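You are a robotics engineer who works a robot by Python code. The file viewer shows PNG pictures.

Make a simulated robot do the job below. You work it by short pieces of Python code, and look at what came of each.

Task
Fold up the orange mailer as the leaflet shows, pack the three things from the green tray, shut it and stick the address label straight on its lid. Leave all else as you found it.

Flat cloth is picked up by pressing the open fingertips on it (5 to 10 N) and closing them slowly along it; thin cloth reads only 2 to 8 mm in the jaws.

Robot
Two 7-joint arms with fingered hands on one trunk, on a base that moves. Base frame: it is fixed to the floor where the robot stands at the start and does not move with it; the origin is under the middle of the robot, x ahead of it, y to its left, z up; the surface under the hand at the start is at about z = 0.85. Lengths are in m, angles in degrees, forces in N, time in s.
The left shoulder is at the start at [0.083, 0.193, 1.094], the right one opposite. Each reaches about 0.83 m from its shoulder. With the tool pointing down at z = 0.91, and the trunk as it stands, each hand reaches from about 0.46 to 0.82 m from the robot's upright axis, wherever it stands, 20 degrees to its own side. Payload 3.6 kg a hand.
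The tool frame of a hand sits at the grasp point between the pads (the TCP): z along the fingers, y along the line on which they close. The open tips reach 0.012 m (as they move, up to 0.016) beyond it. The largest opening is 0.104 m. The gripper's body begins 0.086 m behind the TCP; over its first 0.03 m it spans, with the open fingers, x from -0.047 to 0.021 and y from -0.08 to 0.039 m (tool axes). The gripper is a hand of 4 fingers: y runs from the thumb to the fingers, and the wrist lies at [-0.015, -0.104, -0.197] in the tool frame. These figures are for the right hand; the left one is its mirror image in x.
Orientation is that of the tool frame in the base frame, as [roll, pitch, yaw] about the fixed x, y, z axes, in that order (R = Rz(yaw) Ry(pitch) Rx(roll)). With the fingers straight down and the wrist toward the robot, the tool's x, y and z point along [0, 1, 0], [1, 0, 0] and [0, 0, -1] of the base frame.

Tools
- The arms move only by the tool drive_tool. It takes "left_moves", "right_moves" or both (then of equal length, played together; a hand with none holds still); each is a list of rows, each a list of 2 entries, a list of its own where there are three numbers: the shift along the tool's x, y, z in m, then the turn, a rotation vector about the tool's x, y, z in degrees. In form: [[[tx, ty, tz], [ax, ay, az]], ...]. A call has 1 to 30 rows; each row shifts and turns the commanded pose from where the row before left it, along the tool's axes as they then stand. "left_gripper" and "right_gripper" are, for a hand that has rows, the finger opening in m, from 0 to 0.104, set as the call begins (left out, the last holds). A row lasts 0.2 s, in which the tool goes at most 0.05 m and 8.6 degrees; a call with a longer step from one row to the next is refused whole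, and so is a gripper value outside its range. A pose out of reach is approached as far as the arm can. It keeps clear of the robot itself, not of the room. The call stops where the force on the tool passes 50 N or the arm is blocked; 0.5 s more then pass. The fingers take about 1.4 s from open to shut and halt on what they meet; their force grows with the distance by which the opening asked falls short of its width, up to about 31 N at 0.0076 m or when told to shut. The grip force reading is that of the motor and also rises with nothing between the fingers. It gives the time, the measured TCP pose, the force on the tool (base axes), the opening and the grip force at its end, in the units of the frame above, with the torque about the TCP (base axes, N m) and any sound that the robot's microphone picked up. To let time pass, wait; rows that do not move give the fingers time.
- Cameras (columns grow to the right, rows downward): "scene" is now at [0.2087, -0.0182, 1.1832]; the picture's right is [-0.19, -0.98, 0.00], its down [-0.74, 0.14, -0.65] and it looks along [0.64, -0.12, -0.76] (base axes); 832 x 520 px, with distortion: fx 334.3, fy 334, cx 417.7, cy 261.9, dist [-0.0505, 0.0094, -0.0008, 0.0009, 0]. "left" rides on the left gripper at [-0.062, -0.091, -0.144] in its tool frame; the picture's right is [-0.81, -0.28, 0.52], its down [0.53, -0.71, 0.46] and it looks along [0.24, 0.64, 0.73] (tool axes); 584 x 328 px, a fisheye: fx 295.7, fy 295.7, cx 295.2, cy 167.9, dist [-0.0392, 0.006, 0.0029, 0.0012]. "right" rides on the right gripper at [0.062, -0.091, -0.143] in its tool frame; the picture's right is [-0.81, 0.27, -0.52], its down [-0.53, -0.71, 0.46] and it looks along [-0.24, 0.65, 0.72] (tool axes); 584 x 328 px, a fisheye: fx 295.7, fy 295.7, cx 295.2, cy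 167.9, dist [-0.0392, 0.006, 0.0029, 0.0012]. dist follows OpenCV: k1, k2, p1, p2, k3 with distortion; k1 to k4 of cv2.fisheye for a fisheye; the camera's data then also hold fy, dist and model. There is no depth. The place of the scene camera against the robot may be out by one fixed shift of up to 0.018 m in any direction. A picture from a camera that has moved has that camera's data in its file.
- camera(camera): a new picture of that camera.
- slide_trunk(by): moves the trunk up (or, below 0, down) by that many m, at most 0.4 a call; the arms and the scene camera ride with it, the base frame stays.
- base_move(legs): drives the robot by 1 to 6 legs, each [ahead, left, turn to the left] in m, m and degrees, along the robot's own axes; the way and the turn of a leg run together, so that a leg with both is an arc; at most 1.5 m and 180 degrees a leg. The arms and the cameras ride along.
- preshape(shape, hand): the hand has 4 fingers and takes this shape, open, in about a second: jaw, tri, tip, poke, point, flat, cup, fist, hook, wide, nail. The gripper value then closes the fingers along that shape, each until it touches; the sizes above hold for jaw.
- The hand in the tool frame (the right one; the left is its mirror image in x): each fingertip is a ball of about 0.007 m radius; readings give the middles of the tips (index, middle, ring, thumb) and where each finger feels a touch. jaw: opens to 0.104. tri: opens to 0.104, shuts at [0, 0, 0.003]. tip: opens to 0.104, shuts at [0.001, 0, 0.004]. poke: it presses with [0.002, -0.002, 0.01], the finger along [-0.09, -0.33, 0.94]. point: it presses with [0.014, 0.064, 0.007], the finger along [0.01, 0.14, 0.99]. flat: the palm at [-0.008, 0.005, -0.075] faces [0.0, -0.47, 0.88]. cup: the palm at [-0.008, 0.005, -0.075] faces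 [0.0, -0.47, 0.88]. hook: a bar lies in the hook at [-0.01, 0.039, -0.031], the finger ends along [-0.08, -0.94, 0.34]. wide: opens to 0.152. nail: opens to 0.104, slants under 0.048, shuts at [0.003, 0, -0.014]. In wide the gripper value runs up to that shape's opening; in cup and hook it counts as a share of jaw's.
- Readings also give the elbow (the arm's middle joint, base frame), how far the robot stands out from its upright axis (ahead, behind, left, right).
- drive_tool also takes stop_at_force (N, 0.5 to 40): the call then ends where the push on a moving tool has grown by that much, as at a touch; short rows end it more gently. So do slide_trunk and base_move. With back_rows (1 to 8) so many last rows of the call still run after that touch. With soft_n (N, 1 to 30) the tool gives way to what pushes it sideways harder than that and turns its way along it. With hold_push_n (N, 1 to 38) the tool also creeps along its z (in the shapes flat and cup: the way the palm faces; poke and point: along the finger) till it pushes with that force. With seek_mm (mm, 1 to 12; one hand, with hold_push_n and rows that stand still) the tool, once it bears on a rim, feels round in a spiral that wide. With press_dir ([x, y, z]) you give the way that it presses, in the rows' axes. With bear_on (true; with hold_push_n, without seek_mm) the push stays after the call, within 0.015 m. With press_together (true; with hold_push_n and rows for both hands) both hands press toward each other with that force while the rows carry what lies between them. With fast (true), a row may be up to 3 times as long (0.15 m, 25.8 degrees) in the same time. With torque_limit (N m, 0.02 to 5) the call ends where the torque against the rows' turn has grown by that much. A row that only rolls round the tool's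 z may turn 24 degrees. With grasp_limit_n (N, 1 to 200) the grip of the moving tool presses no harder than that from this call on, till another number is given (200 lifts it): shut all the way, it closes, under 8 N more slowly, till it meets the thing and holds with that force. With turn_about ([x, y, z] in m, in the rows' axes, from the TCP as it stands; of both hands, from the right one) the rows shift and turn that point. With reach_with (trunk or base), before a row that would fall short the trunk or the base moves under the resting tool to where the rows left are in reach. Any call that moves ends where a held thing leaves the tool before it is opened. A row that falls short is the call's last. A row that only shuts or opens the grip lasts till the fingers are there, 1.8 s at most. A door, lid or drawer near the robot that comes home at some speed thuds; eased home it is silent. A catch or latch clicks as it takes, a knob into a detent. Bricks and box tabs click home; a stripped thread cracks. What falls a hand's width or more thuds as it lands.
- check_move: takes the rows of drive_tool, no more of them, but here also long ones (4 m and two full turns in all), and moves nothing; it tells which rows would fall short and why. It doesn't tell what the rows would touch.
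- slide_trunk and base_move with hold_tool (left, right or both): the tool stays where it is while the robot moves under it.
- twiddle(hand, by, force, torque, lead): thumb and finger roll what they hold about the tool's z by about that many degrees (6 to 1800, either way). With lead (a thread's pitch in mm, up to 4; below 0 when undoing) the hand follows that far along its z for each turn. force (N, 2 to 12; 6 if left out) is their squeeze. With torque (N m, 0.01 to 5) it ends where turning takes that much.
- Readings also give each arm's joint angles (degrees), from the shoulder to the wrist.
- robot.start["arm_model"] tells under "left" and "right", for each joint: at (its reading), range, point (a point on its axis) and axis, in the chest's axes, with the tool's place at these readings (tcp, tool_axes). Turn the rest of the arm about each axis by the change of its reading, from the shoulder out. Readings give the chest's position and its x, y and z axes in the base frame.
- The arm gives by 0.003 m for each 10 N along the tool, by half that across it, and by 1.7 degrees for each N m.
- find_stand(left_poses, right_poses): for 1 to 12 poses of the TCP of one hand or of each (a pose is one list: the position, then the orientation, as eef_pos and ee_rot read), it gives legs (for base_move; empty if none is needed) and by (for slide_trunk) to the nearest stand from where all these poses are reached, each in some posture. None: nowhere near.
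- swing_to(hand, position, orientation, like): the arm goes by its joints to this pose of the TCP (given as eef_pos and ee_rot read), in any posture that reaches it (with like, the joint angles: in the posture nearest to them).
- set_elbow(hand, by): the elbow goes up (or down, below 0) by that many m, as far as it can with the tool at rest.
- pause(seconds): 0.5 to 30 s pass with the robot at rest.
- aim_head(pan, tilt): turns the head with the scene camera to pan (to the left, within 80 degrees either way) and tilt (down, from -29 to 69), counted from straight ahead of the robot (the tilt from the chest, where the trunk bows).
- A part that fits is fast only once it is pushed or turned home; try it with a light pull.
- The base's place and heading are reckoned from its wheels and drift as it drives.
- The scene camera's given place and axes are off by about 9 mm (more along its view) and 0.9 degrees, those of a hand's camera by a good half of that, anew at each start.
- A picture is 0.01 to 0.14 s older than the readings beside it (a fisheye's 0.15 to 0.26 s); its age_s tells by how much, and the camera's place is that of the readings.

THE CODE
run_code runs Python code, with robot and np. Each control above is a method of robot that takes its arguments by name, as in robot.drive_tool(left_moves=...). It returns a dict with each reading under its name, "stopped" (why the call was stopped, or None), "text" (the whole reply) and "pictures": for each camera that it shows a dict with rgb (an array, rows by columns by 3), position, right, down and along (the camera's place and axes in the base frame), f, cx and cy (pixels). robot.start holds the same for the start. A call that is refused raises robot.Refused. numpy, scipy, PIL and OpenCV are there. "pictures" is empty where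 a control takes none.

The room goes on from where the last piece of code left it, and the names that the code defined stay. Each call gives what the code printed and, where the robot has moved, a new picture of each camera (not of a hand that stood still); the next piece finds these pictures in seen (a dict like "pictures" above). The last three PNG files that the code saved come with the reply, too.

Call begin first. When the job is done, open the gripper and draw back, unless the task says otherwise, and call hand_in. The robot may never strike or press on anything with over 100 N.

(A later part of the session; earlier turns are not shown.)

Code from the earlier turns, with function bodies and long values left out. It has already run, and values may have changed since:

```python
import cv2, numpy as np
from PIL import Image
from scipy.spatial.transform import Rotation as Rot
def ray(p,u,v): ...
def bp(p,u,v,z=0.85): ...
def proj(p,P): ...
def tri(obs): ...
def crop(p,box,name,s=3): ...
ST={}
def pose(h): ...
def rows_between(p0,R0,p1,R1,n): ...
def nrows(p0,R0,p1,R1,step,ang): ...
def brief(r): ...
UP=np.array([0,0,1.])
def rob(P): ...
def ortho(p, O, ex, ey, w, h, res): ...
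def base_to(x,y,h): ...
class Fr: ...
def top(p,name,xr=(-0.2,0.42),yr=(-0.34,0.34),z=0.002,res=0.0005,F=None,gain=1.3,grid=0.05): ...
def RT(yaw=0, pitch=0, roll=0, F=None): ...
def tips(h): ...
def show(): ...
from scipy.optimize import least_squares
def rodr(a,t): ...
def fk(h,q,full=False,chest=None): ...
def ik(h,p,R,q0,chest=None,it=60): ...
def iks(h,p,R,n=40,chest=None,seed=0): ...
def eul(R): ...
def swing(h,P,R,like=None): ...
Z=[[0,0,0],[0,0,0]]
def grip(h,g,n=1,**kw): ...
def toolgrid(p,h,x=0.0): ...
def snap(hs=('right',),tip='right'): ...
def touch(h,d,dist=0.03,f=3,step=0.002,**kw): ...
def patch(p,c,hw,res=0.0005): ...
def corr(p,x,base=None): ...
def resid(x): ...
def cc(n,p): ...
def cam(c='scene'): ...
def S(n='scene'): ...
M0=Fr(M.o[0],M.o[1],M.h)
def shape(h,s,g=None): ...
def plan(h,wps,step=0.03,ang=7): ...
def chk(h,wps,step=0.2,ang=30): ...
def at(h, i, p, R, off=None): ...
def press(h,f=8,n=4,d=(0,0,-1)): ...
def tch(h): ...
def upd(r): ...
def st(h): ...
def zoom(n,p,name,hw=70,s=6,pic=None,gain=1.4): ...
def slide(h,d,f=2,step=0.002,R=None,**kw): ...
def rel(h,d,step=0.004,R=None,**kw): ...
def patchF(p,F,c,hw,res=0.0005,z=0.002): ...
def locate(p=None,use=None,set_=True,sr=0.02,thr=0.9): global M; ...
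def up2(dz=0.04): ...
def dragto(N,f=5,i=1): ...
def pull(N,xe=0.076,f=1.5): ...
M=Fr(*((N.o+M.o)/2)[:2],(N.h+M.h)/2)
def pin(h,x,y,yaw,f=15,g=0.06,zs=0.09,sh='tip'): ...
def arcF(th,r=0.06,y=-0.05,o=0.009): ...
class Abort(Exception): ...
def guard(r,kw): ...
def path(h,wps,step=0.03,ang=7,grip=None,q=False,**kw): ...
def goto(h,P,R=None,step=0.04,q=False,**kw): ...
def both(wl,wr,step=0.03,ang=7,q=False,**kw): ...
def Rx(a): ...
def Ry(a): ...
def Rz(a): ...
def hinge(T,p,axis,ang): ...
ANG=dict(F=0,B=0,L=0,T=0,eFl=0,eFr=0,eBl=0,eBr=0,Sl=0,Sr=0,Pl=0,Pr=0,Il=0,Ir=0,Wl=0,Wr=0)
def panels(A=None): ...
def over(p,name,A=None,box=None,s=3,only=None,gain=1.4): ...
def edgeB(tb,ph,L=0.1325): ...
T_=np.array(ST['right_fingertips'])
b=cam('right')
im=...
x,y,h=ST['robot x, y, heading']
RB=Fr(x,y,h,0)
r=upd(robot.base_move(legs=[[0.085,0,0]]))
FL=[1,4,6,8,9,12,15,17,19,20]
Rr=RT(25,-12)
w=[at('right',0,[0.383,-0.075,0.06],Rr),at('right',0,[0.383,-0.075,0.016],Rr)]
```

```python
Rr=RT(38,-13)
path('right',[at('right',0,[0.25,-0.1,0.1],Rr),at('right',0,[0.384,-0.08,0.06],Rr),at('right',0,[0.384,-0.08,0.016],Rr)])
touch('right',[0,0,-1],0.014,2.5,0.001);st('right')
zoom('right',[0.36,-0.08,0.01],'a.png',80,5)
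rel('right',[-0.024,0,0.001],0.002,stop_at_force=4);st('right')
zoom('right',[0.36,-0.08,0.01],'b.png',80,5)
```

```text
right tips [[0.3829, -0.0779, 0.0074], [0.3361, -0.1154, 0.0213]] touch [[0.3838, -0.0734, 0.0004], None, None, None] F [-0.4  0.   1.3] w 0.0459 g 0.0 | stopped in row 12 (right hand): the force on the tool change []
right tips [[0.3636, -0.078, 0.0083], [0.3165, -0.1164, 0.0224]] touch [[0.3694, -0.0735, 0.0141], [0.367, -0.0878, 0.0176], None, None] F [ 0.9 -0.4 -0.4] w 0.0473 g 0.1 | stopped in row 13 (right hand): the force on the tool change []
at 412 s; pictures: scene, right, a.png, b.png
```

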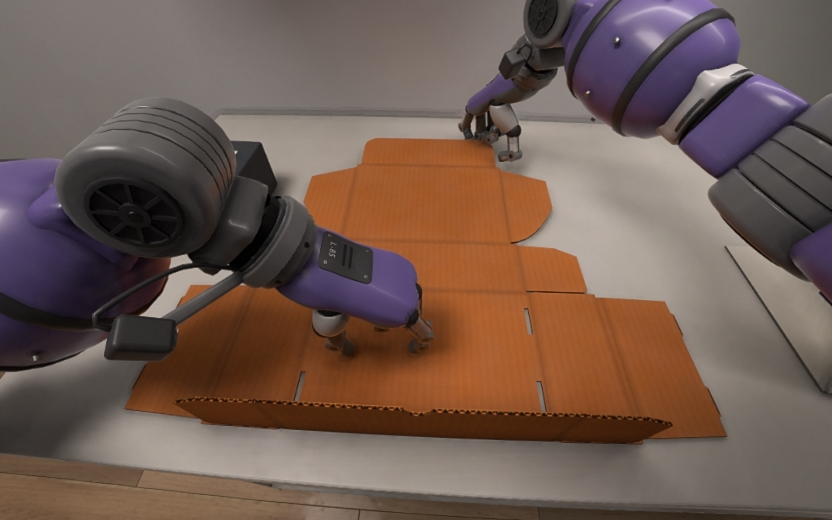

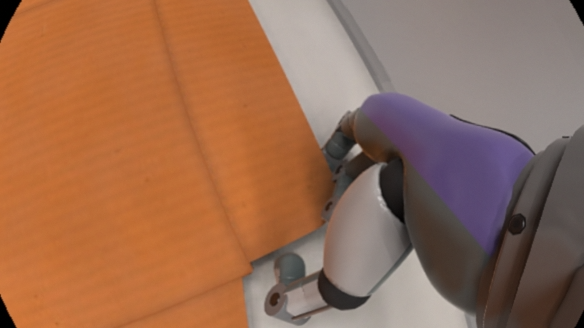

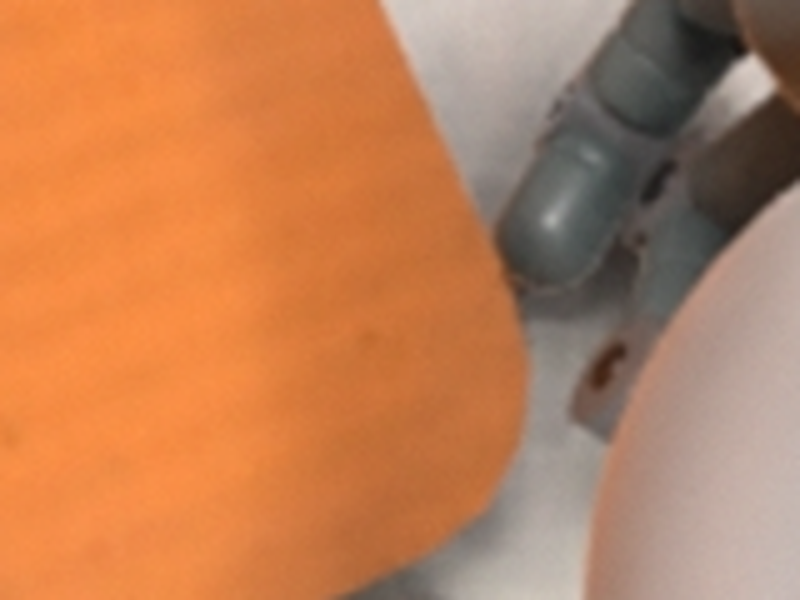

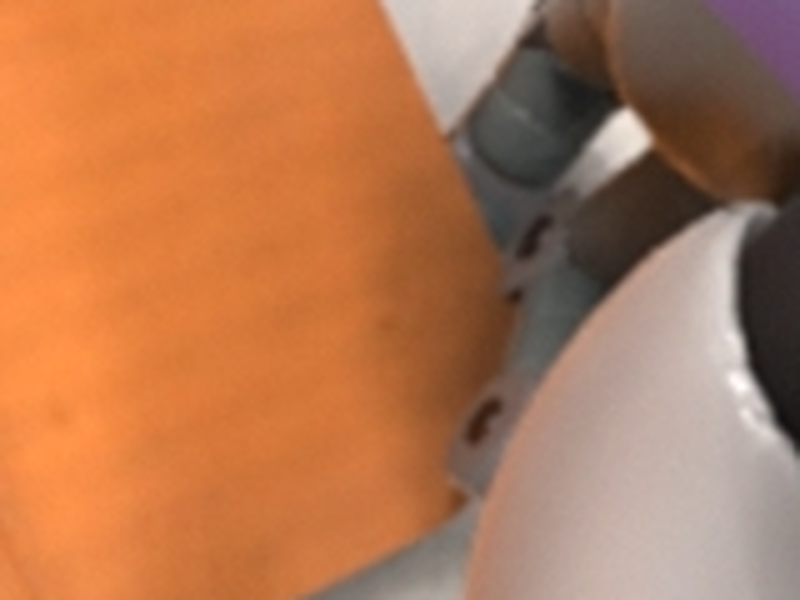

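```python
def u_(a): a=np.radians(a); return np.array([np.cos(a),0,np.sin(a)])
def lidpt(tb,ph,ta,s,y,o=0.008):
    ps=tb+ph+ta
    return np.array([0.0765,y,0.001])+0.0755*u_(tb)+0.149*u_(tb+ph)+(0.0675-s)*u_(ps)+o*u_(ps-90)
def roty(b): return Rot.from_rotvec(M.v([0,-1,0])*np.radians(b))
R00=pose('right')[1]
for tb,ph,ta in [(3,6,1),(7,9,2),(12,12,3),(18,16,4),(25,19,5),(32,20,5),(40,20,5)]:
    ps=tb+ph+ta; s=0.005+0.011*min(1,ps/50)
    path('right',[at('right',0,lidpt(tb,ph,ta,s,-0.078),roty(0.35*ps)*R00)],step=0.006,stop_at_force=6);print(tb,end=' ');st('right')
    if tch('right')[0] is None or ST['stopped']: break
robot.aim_head(pan=0,tilt=35)
over(cam(),'a.png',dict(B=tb,L=ph,T=ta))
```

```text
3 right tips [[0.3595, -0.0769, 0.0304], [0.3116, -0.1153, 0.0418]] touch [[0.3667, -0.0716, 0.037], [0.3657, -0.0861, 0.0389], None, None] F [4.  1.  0.7] w 0.0473 g 0.0 |  []
7 right tips [[0.3517, -0.0806, 0.0608], [0.304, -0.1184, 0.0709]] touch [[0.3573, -0.0761, 0.0689], [0.356, -0.089, 0.0717], None, None] F [ 2.  -0.9  0. ] w 0.0457 g 0.1 |  []
12 right tips [[0.3406, -0.0791, 0.0946], [0.2924, -0.1169, 0.1019]] touch [[0.3413, -0.0761, 0.1006], [0.3447, -0.0889, 0.1063], None, None] F [ 0.2  0.1 -0.1] w 0.0461 g 0.0 |  []
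18 right tips [[0.3188, -0.0789, 0.1349], [0.27, -0.1165, 0.1391]] touch [[0.3166, -0.0793, 0.1389], [0.3219, -0.0868, 0.1463], None, None] F [ 1.6 -1.1  0.4] w 0.0462 g 0.0 |  []
25 right tips [[0.2933, -0.0751, 0.1709], [0.2448, -0.1133, 0.1719]] touch [[0.2906, -0.0746, 0.1754], [0.2949, -0.0842, 0.1823], None, None] F [ 1.6 -2.5  0.6] w 0.0457 g 0.0 |  []
32 right tips [[0.2656, -0.0808, 0.1989], [0.217, -0.1178, 0.1966]] touch [[0.2613, -0.0808, 0.2008], [0.263, -0.0916, 0.2098], None, None] F [ 1.3  0.4 -0.6] w 0.0455 g 0.2 |  []
40 right tips [[0.238, -0.0755, 0.2224], [0.1891, -0.1125, 0.2184]] touch [[0.233, -0.076, 0.2246], None, None, None] F [ 0.6 -0.5 -1.1] w 0.0458 g 0.2 |  []
box (46, 138, 823, 520) scale 2
at 427 s; pictures: scene, right, left, a.png
```

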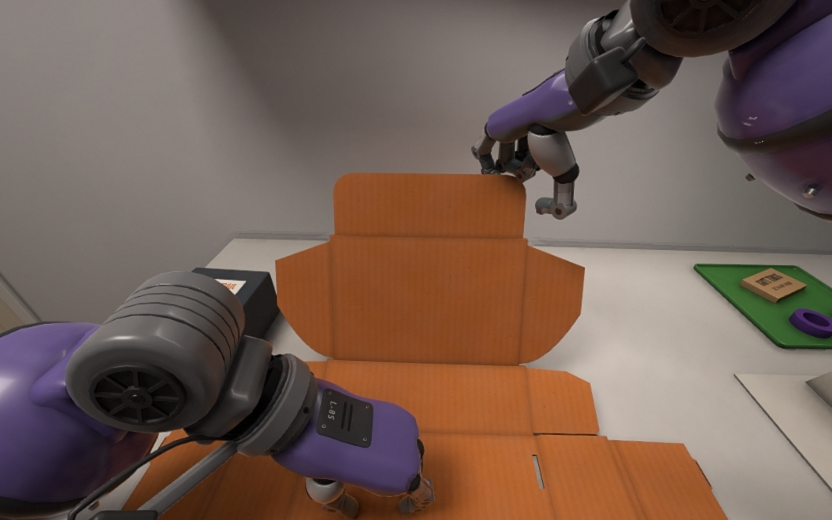

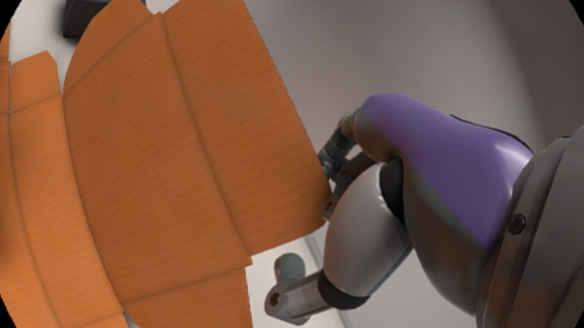

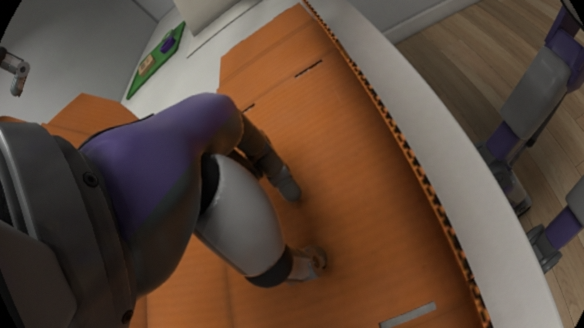

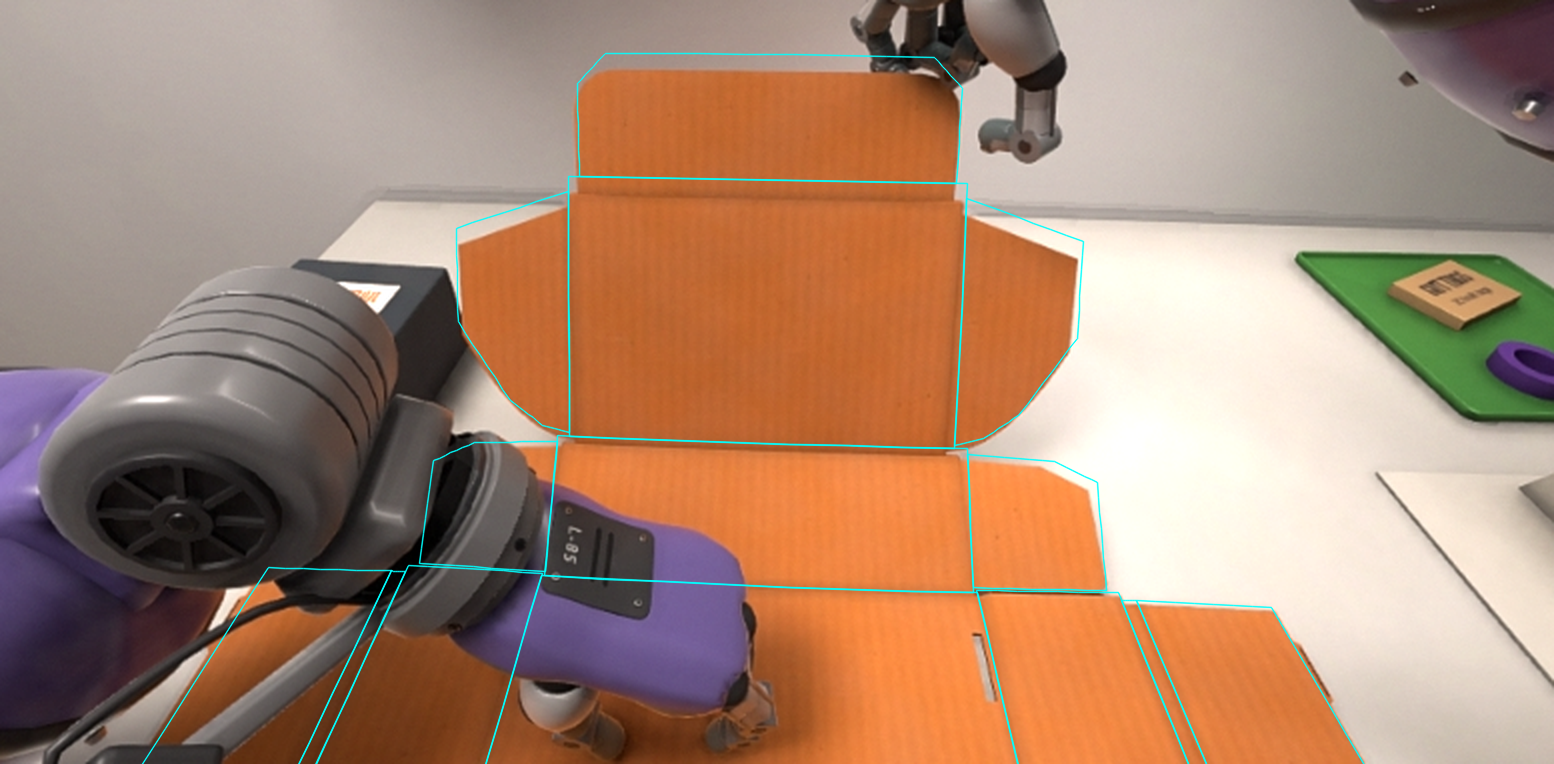

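```python
def fitang(obs,keys,A=None,posefit=False,prior=0.002):
    # obs: (pic,(u,v),panel,vertex)
    global M
    A=dict(ANG,**(A or {})); Mb=M
    def f(x):
        P=panels(dict(A,**dict(zip(keys,x)))); F=Mb
        if posefit: F=Fr(*Mb.w([x[-3]*0.001,x[-2]*0.001,0])[:2],Mb.h+x[-1])
        return np.r_[np.concatenate([proj(p,F.w(P[n][i]))[0]-np.array(uv) for p,uv,n,i in obs]),prior*(x-x0)]
    x0=np.array([A[k] for k in keys]+([0,0,0] if posefit else []),float)
    s=least_squares(f,x0); print(dict(zip(keys,s.x.round(1).tolist())),s.x[len(keys):].round(1),'res',s.fun[:2*len(obs)].round(1))
    if posefit: M=Fr(*Mb.w([s.x[-3]*0.001,s.x[-2]*0.001,0])[:2],Mb.h+s.x[-1])
    return dict(zip(keys,s.x))
a=S();b=S('right')
A=fitang([(a,(528.5,238),'L',1),(b,(251,265),'L',1),(a,(584.5,267.5),'Wr',4),(a,(276,260),'Wl',4),(a,(590.5,383),'eBr',2),(b,(124,313),'L',0),(b,(161,14),'L',2),(a,(330,235),'L',2)],['B','L'],dict(B=35,L=20))
over(b,'a.png',dict(A,T=5),box=(0,0,400,328),s=3,only=['B','L','T','Wr','Wl','eBl'])
```

```text
{'B': 24.3, 'L': 41.7} [] res [ -0.7   0.8   1.5  -1.3  -0.6  -0.8   0.   -0.1  -3.   -3.3  -0.2 -11.
  -1.   -2.7   0.3  -0. ]
box (0, 0, 400, 328) scale 3
at 427 s; pictures: a.png
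```

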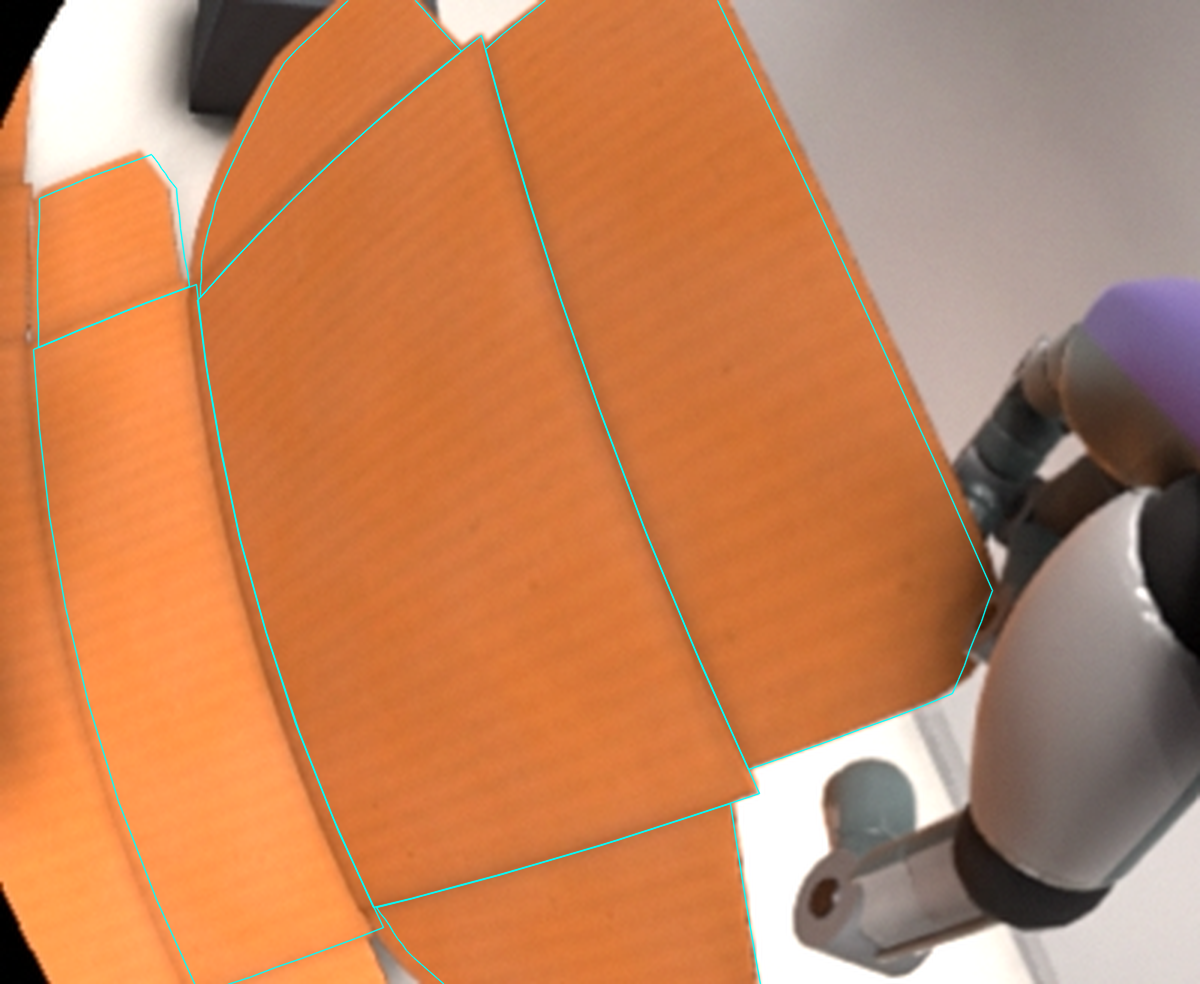

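```python
def about(h,Pw,Rd):
    p,R=pose(h); return (Pw+Rd.apply(p-Pw),Rd*R)
c=M.w(tips('left')[[0,3]].mean(0))
path('left',[about('left',c,roty(b)) for b in (6,12,18,24)],ang=4);press('left',22);st('left');st('right')
r=grip('right',0.068,3);st('right');print(ST['right_fingertips'])
b=cam('right');a=cam();zoom('scene',[0.23,-0.08,0.22],'a.png',90,5,pic=a)
```

```text
Traceback (most recent call last):
  File "code55", line 5, in <module>
    path('left',[about('left',c,roty(b)) for b in (6,12,18,24)],ang=4);press('left',22);st('left');st('right')
    ~~~~^^^^^^^^^^^^^^^^^^^^^^^^^^^^^^^^^^^^^^^^^^^^^^^^^^^^^^^^^^^^^^
  File "code38", line 14, in path
    r=upd(robot.drive_tool(**a,**kw)); guard(r,kw)
                                       ~~~~~^^^^^^
  File "code38", line 5, in guard
    if bad: raise Abort(str(bad))
            ^^^^^^^^^^^^^^^^^^^^^
Abort: [('left hand out of reach, approached as far as the arm can', 'row 6 (row 6: joint 4 at its end (1 is at the shoulder); short by 0.002 m and 3.0 degrees)')]
at 428 s; pictures: scene, left
```

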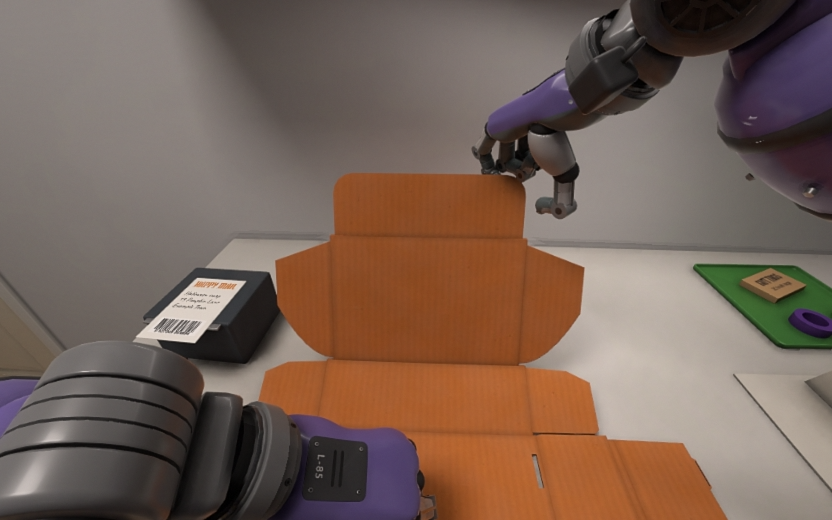

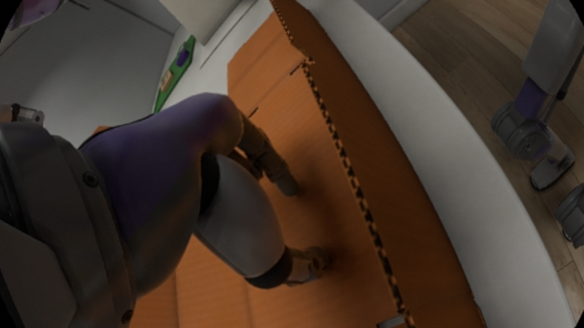

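```python
press('left',22);st('left');st('right');show()
r=grip('right',0.068,3);st('right');print(ST['right_fingertips'])
b=cam('right');a=cam();zoom('scene',[0.23,-0.08,0.22],'a.png',90,5,pic=a)
```

```text
left tips [[-0.0005, 0.0054, 0.0107], [-0.0058, 0.0637, 0.0134]] touch [[-0.0008, 0.0028, 0.0025], None, None, [-0.008, 0.0646, 0.0032]] F [-5.7 -1.5 21.8] w 0.0471 g 1.1 |  []
right tips [[0.2379, -0.0781, 0.2212], [0.1889, -0.115, 0.2172]] touch [[0.2335, -0.0784, 0.223], None, None, None] F [ 0.9  0.1 -0.5] w 0.0461 g 0.1 |  []
left tip M [-0.004   0.0367  0.0144] z [ 0.26  0.   -0.96] y [ 0.09 -1.    0.02] q [76.3, 45.8, -49.9, 144.7, 63.7, -76.6, -10.2] elb [-0.12  0.4   0.09]
right nail M [ 0.2173 -0.0983  0.2058] z [ 0.21 -0.14 -0.97] y [0.8  0.6  0.08] q [118.4, 39.1, -55.5, 108.7, 64.1, -90.5, 22.7] elb [ 0.   -0.37  0.24]
right tips [[0.2497, -0.0745, 0.2089], [0.1845, -0.1238, 0.2026]] touch [[0.2455, -0.0669, 0.222], None, None, None] F [1.6 0.2 1.1] w 0.0671 g 0.1 |  []
[[-0.0004, 0.0402, 0.0007], [-0.0087, -0.003, -0.047], [-0.0261, -0.0068, -0.055], [-0.001, -0.0418, 0.0]]
at 431 s; pictures: scene, right, a.png
```

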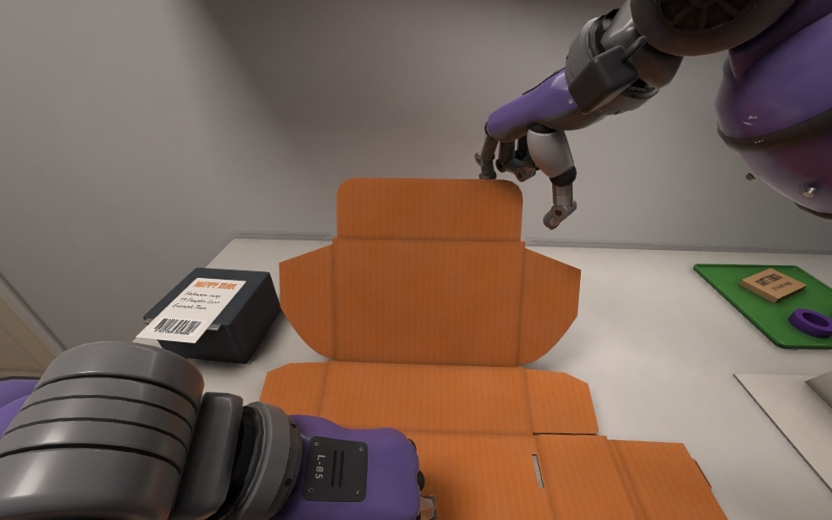

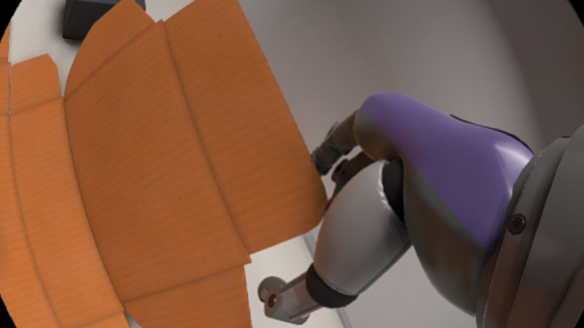

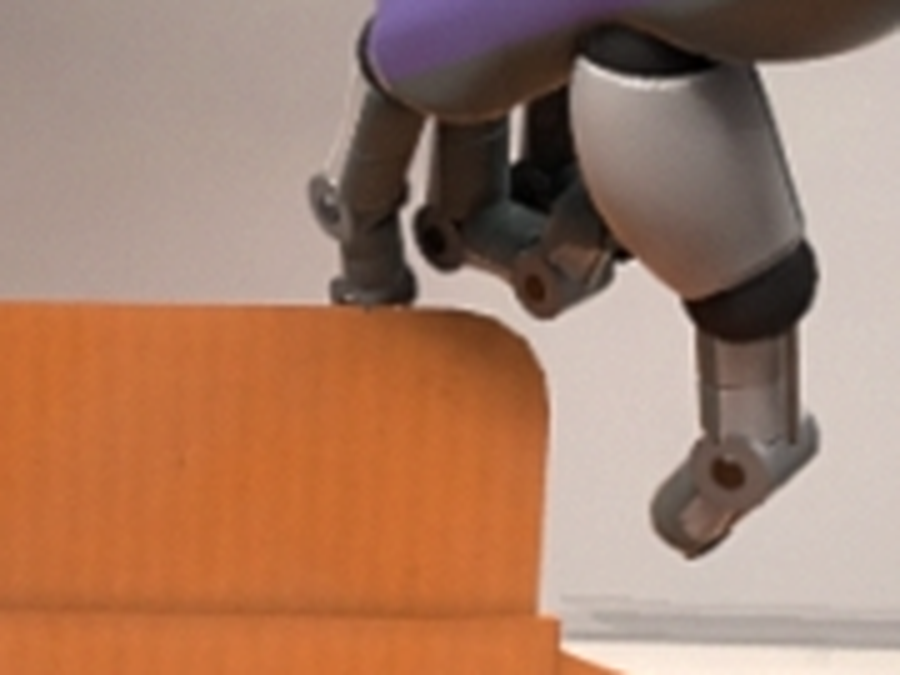

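```python
t=tips('right')[0]
Rr=RT(3,-25)
path('right',[at('right',0,t+[-0.003,0.008,-0.004],Rr)],step=0.004,ang=5,stop_at_force=5);st('right')
upd(robot.preshape(shape='tip',hand='right'));upd(robot.pause(seconds=0.5));st('right');print(ST['right_fingertips'],ST.get('right_touch'))
zoom('scene',[0.23,-0.08,0.22],'a.png',90,5)
```

```text
right tips [[0.2472, -0.0639, 0.2053], [0.1729, -0.0697, 0.2403]] touch [[0.2427, -0.0647, 0.2073], None, None, None] F [0.6 0.3 0. ] w 0.0688 g 0.0 |  []
right tips [[0.2624, -0.0626, 0.1962], [0.1571, -0.0694, 0.2468]] touch [[0.2564, -0.0593, 0.215], None, None, None] F [ 0.9 -0.8 -0.2] w 0.0984 g 0.1 |  []
[[-0.0001, 0.0575, 0.0024], [-0.0087, -0.003, -0.047], [-0.0261, -0.0068, -0.055], [-0.0003, -0.0595, 0.0005]] [[0.0037, 0.0444, -0.0123], None, None, None]
at 435 s; pictures: scene, right, left, a.png
```

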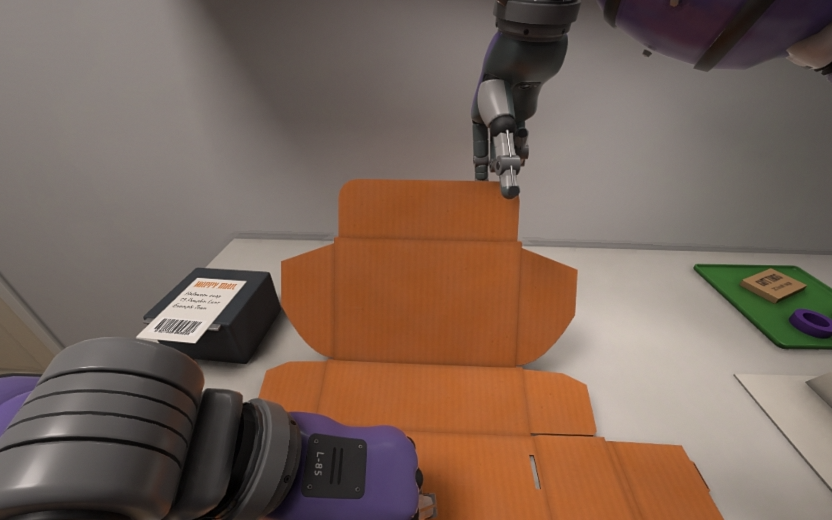

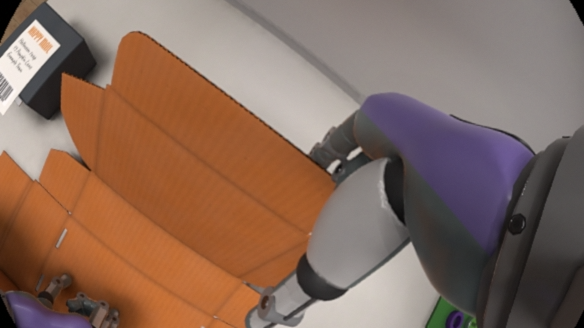

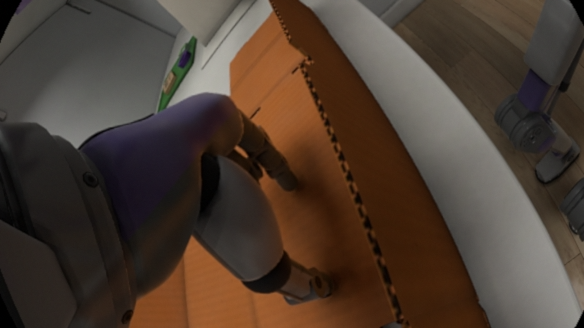

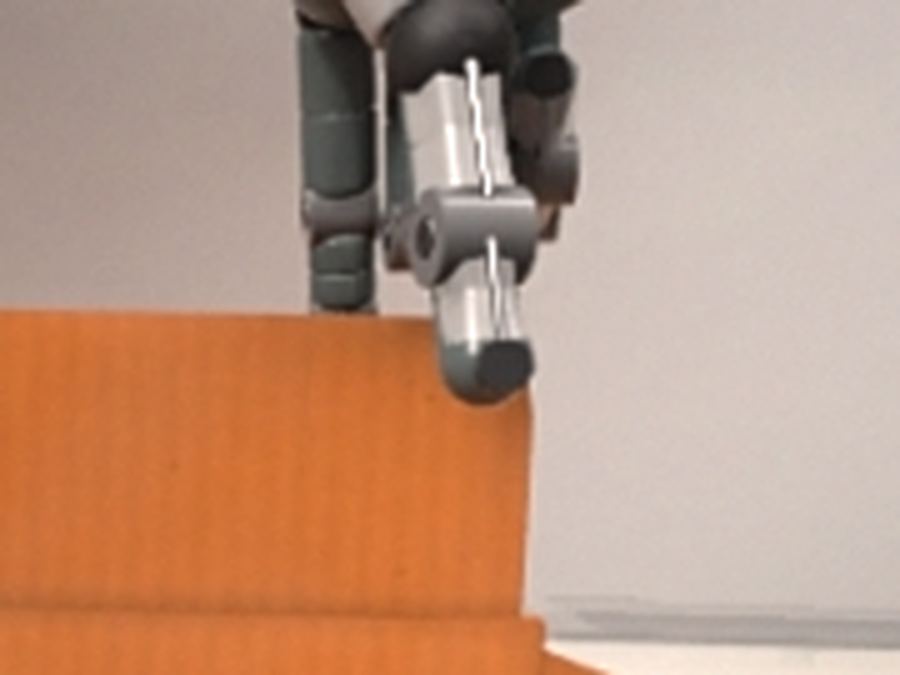

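```python
for g,dy,dz in [(0.07,0.011,0.001),(0.04,0.011,0.001),(0.015,0.009,0.0)]:
    r=upd(robot.drive_tool(right_moves=[[[0,dy/3,dz/3],[0,0,0]]]*3,right_gripper=g));st('right');print(ST.get('right_touch'))
r=grip('right',0.0,4);st('right');print(ST['right_fingertips'],ST.get('right_touch'))
a=zoom('scene',[0.23,-0.08,0.22],'a.png',90,5);show()
```

```text
right tips [[0.2677, -0.0643, 0.194], [0.1798, -0.0704, 0.232]] touch [[0.2652, -0.0646, 0.2031], None, None, None] F [ 0.2  0.3 -1.1] w 0.0722 g 0.0 |  []
[[0.0004, 0.0466, -0.006], None, None, None]
right tips [[0.2391, -0.0628, 0.2076], [0.2273, -0.0637, 0.2157]] touch [[0.2336, -0.0623, 0.2093], None, None, [0.2321, -0.0639, 0.2135]] F [ 0.2 -0.7 -1.6] w 0.0299 g 0.1 |  []
[[0.0027, 0.0042, 0.0005], None, None, [0.0012, 0.001, -0.0027]]
right tips [[0.2421, -0.0616, 0.2049], [0.2334, -0.0626, 0.2123]] touch [[0.2391, -0.0604, 0.207], None, None, [0.2361, -0.0636, 0.2087]] F [ 1.1 -2.2 -0.3] w 0.0144 g 10.1 |  []
[[0.0043, 0.0027, 0.001], None, None, [0.0013, -0.0009, 0.0008]]
right tips [[0.2411, -0.0625, 0.2064], [0.2314, -0.065, 0.211]] touch [[0.2387, -0.0631, 0.2072], None, None, [0.2367, -0.0649, 0.2089]] F [ 0.9 -0.3  0.3] w 0.0101 g 31.3 |  []
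[[0.0026, 0.0045, 0.0005], [-0.0078, -0.0025, -0.0582], [-0.0262, -0.0048, -0.0658], [0.0007, -0.0064, 0.0004]] [[0.0021, 0.0019, 0.0008], None, None, [0.0005, -0.0007, 0.0001]]
left tip M [-0.0003  0.0397  0.0155] z [ 0.26  0.02 -0.96] y [ 0.08 -1.    0.  ] q [77.3, 45.6, -50.2, 144.3, 64.1, -77.4, -10.5] elb [-0.11  0.4   0.09]
right tip M [ 0.2374 -0.0653  0.2087] z [-0.42 -0.02 -0.91] y [ 0.91  0.06 -0.42] q [137.9, 20.1, -78.9, 65.0, 87.5, -101.6, 44.4] elb [ 0.03 -0.27  0.33]
at 440 s; pictures: scene, right, left, a.png
```

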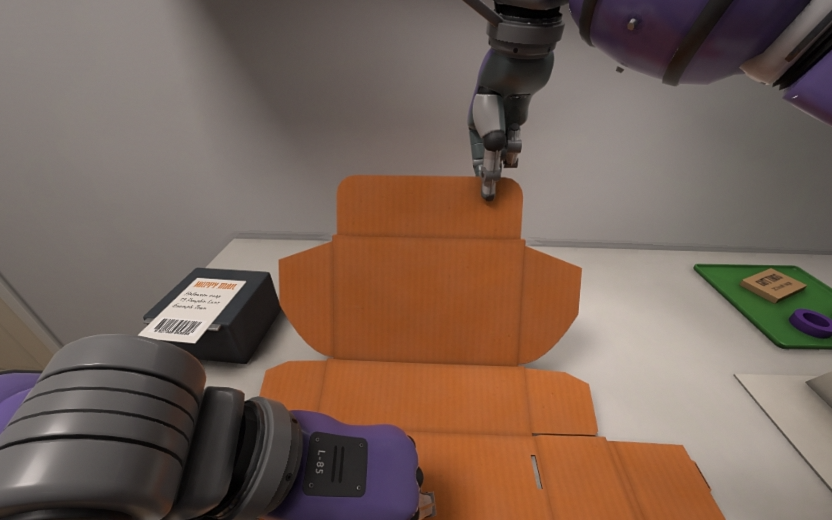

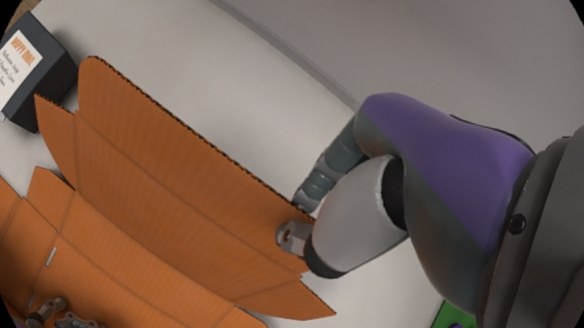

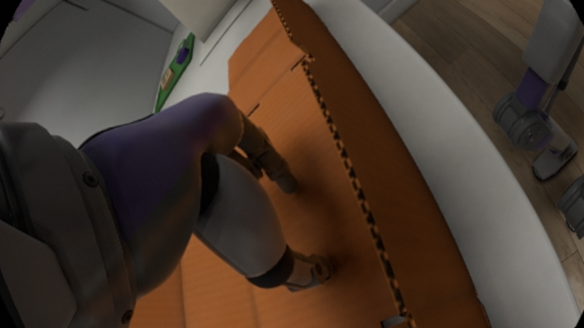

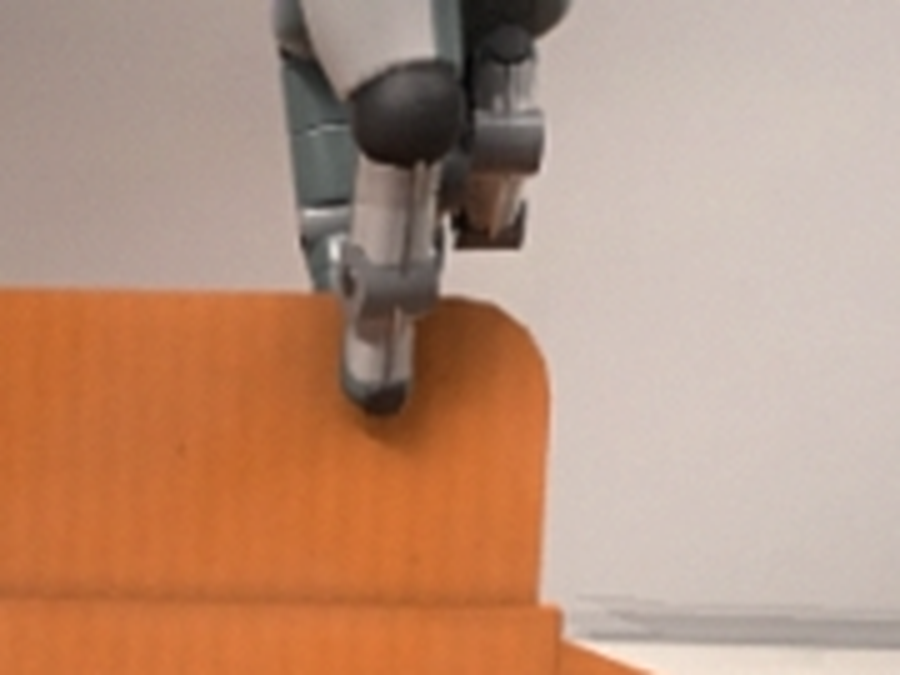

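```python
def Fm(h):
    return M.R.inv().apply(ST.get(h+'_mean force',ST[h+'_wrist_force']))
def polar():
    p=M.l(pose('right')[0]); d=p-[0.0765,0,0.001]; return np.hypot(d[0],d[2]),np.degrees(np.arctan2(d[2],d[0])),p[1]
def taut(als,Tt=5.0,pmax=5,yaw=3):
    global rr
    for al in als:
        P=M.w(np.array([0.0765,ypin,0.001])+rr*u_(al)); R=RT(yaw,min(pmax,al+10-90))
        rows=plan('right',[(P,R)],0.005,4)+[Z]*3
        r=upd(robot.drive_tool(right_moves=rows));guard(r,{})
        F=Fm('right'); T=-F@u_(al); Ft=-F@u_(al+90); rm,am,_=polar()
        print('al %.0f r %.4f (cmd %.4f) T %.1f Ft %.1f  Lz %.4f w %.4f'%(am,rm,rr,T,Ft,tips('left')[0][2],ST['right_gripper_width']))
        if tips('left')[0][2]>0.016 or tch('right')[0] is None: raise Abort('pin lifts or grip lost')
        rr=rm+np.clip((Tt-T)*0.0006,-0.002,0.002)
rr,al,ypin=polar();print(rr,al);rr+=0.002
taut([53,55,57,60,63,66,70])
a=cam();over(a,'a.png',dict(B=50,L=28,T=0))
```

```text
0.2627431790042227 52.232801977134876
al 53 r 0.2638 (cmd 0.2647) T 1.7 Ft 0.8  Lz 0.0124 w 0.0097
al 55 r 0.2643 (cmd 0.2658) T 2.9 Ft 1.1  Lz 0.0126 w 0.0097
al 57 r 0.2664 (cmd 0.2655) T 3.8 Ft 1.1  Lz 0.0129 w 0.0098
al 59 r 0.2654 (cmd 0.2671) T 4.6 Ft 0.7  Lz 0.0109 w 0.0097
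al 63 r 0.2684 (cmd 0.2656) T 5.3 Ft 0.8  Lz 0.0109 w 0.0084
al 66 r 0.2682 (cmd 0.2683) T 3.7 Ft 0.9  Lz 0.0110 w 0.0084
al 70 r 0.2695 (cmd 0.2689) T 4.3 Ft 0.9  Lz 0.0112 w 0.0084
box (44, 126, 825, 520) scale 2
at 451 s; pictures: scene, right, a.png
```

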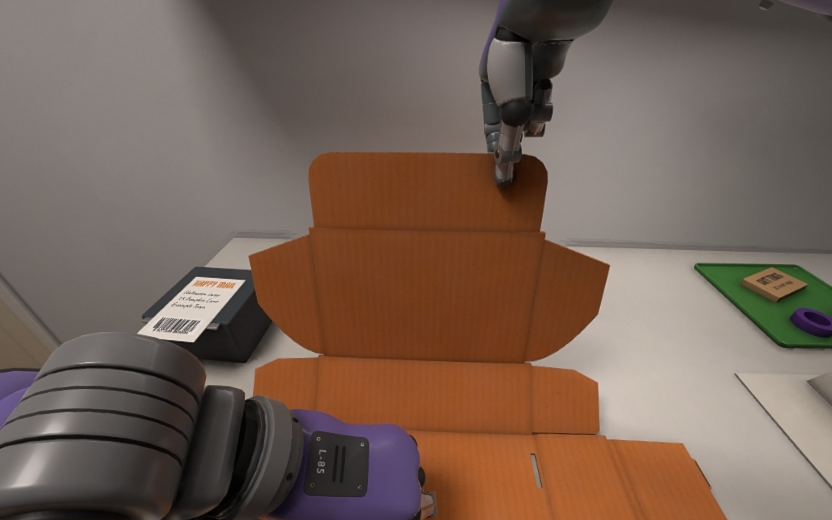

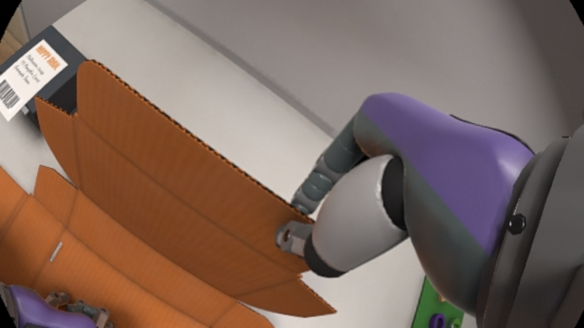

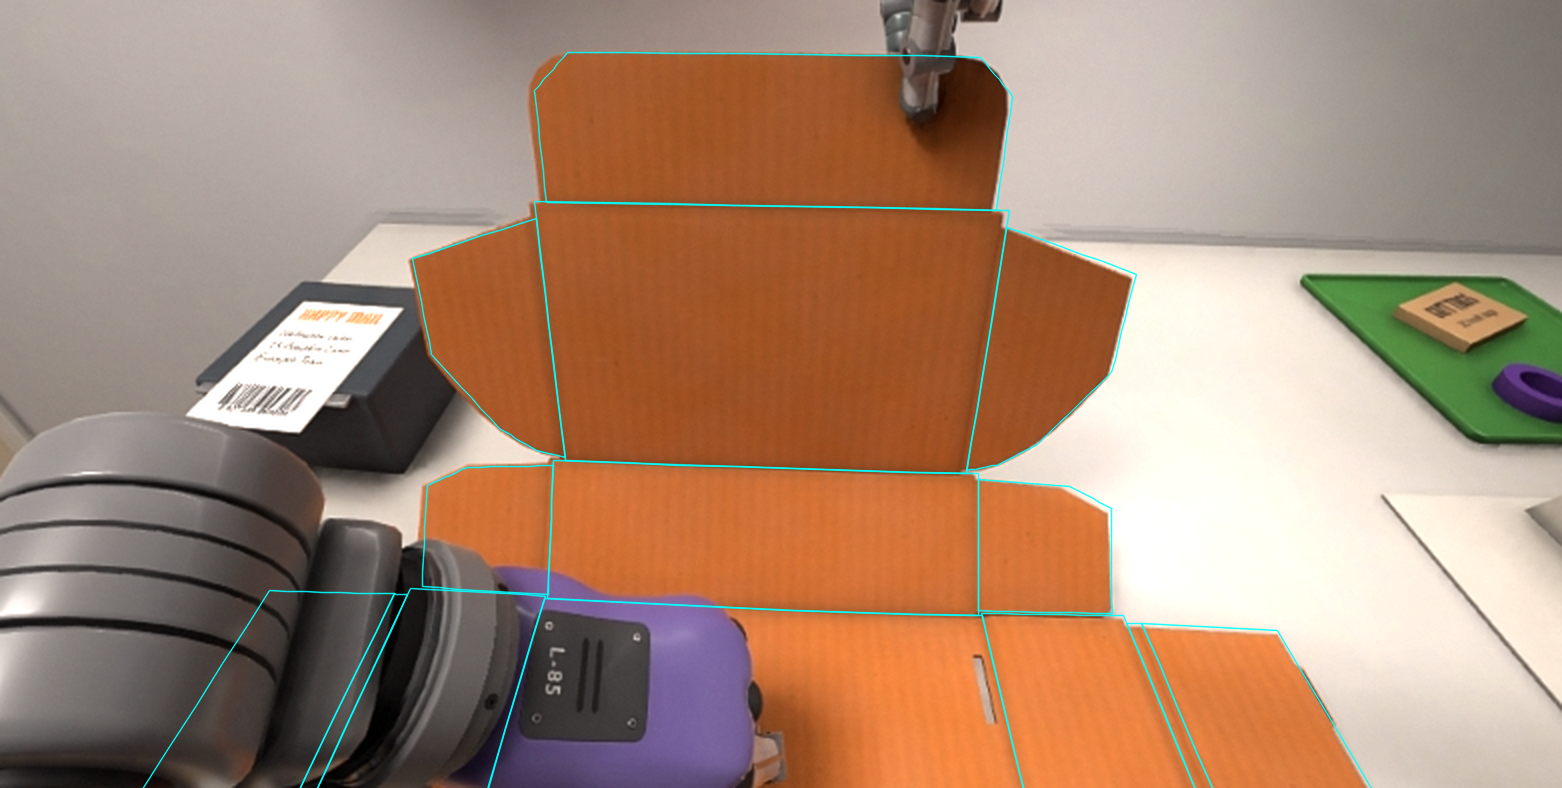

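```python
taut([74,78],Tt=4)
p,R=pose('right');goto('right',p-M.v(u_(78))*0.003)
r=upd(robot.base_move(legs=[[-0.13,0,0]],hold_tool='both'));brief(r);print(r['robot x, y, heading']);st('left');st('right');print(polar())
robot.aim_head(pan=0,tilt=35)
a=cam();locate(a,use=[12,13,15,17]);over(a,'a.png',dict(B=57,L=30,T=0))
```

```text
al 74 r 0.2708 (cmd 0.2699) T 4.8 Ft 0.9  Lz 0.0095 w 0.0080
al 78 r 0.2697 (cmd 0.2704) T 4.4 Ft 0.2  Lz 0.0099 w 0.0080
t458
 l p[0.5409, -0.259, 0.8659] r[179.7, -15.2, 19.5] F[-3.1, -0.2, 19.9] w0.0521 g0.0
 r p[0.6964, -0.3259, 1.1129] r[-177.8, 0.0, 107.3] F[-0.9, 2.5, -1.8] w0.0080 g30.7
  left_still pressing with: 22
  left_touch: [None, None, None, [-0.0064, -0.0372, 0.0112]]
  right_touch: [[0.0023, 0.0007, 0.0005], None, None, [0.0012, -0.0019, 0.0006]]
[0.0901, -0.439, 17.3]
left tips [[0.004, 0.0058, 0.0129], [-0.0032, 0.0721, 0.0122]] touch [None, None, None, [-0.0055, 0.0752, 0.0032]] F [-3.   0.6 19.9] w 0.0521 g 0.0 |  []
right tips [[0.1394, -0.0636, 0.2611], [0.1281, -0.0654, 0.2623]] touch [[0.1348, -0.0634, 0.2624], None, None, [0.1323, -0.0646, 0.2624]] F [-0.2  2.6 -1.8] w 0.008 g 30.7 |  []
(np.float64(0.26818753805685), np.float64(77.56886438401678), np.float64(-0.06574123729136006))
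box in M0 [-0.0444  0.0068] -2.72 n 3 res 0.0034 0.0002
box (141, 97, 706, 489) scale 2
at 459 s; pictures: scene, right, a.png
```

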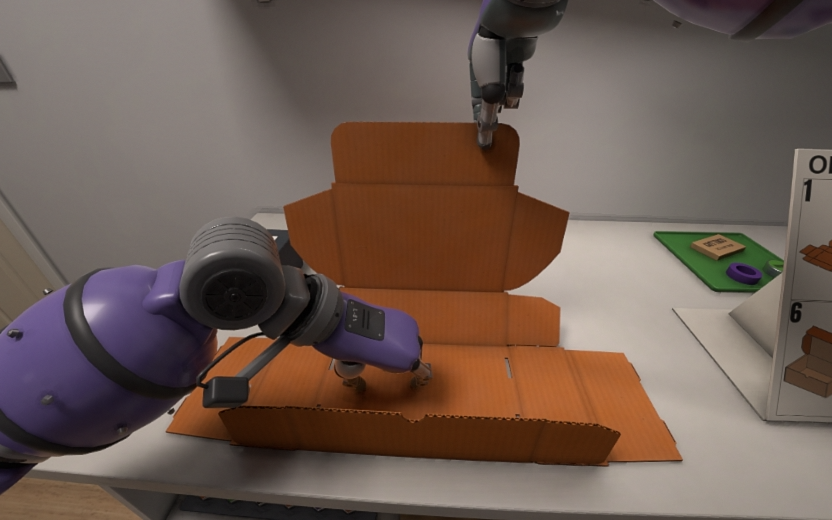

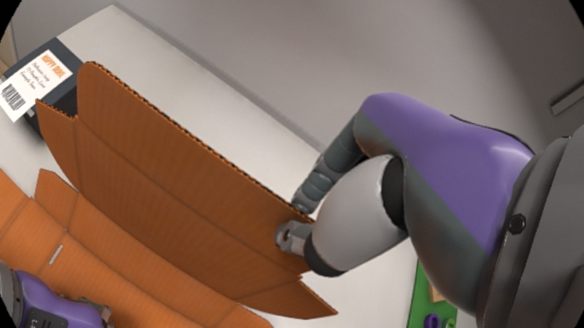

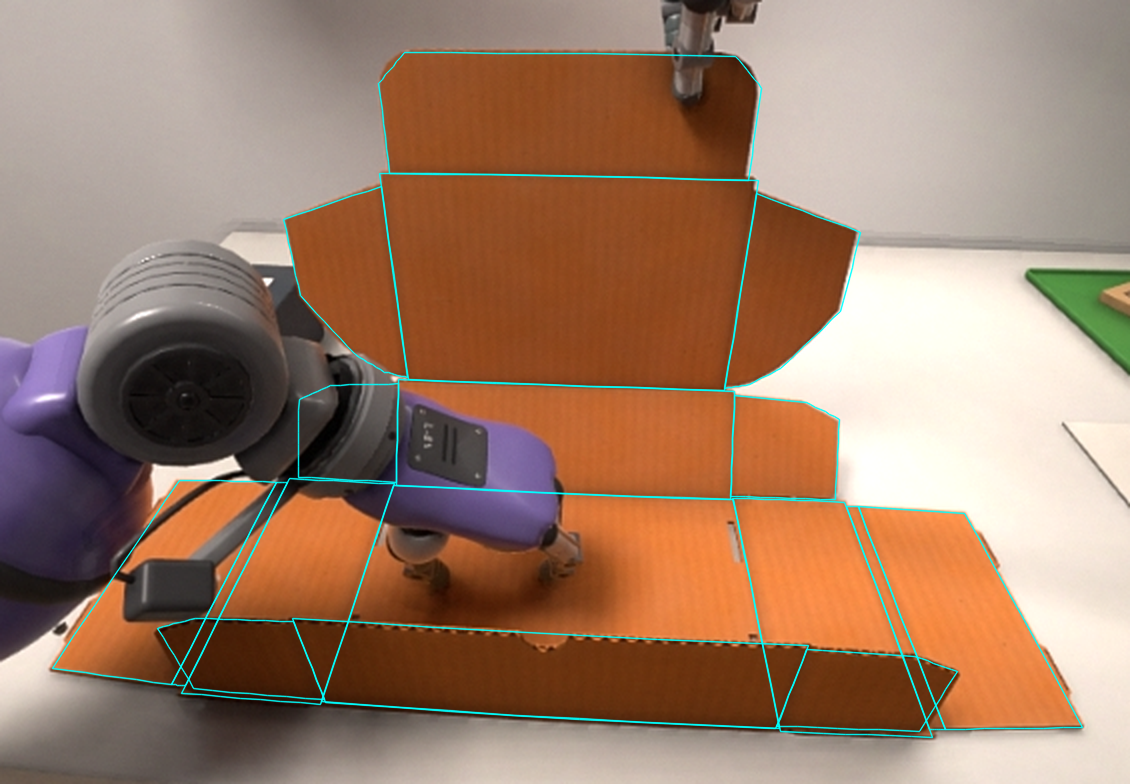

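```python
c=M.w(tips('left')[3]); p,R=pose('left')
Rd=roty(11)*Rot.from_rotvec(M.v([1,0,0])*np.radians(2.5))
path('left',[about('left',c,Rd)],ang=3);press('left',22);st('left')
rr,al,ypin=polar();rr+=0.002
taut([82,87,92,97,102,106,110],Tt=4,pmax=8)
a=cam();over(a,'a.png',dict(B=90,L=28,T=-5));st('left')
```

```text
left tips [[0.0052, 0.0034, 0.0099], [-0.0011, 0.0681, 0.0114]] touch [[0.0064, -0.0002, 0.0016], None, None, [-0.0, 0.0723, 0.0019]] F [-5.   1.5 21.3] w 0.0509 g 0.0 |  []
al 82 r 0.2706 (cmd 0.2723) T 4.5 Ft 1.0  Lz 0.0119 w 0.0083
al 87 r 0.2703 (cmd 0.2703) T 4.8 Ft 1.0  Lz 0.0125 w 0.0083
al 92 r 0.2705 (cmd 0.2699) T 2.3 Ft 0.9  Lz 0.0128 w 0.0082
al 97 r 0.2707 (cmd 0.2716) T 4.8 Ft 1.4  Lz 0.0119 w 0.0083
al 102 r 0.2709 (cmd 0.2702) T 4.8 Ft 0.9  Lz 0.0117 w 0.0082
al 106 r 0.2711 (cmd 0.2704) T 3.0 Ft 0.8  Lz 0.0115 w 0.0083
al 110 r 0.2703 (cmd 0.2717) T 3.0 Ft 1.0  Lz 0.0120 w 0.0083
box (141, 159, 705, 490) scale 2
left tips [[0.0061, 0.0029, 0.012], [-0.0008, 0.0688, 0.0119]] touch [[0.008, -0.0008, 0.0023], None, None, [-0.0002, 0.0731, 0.0029]] F [-2.5  1.7 21.8] w 0.0527 g 0.0 |  []
at 475 s; pictures: scene, right, left, a.png
```

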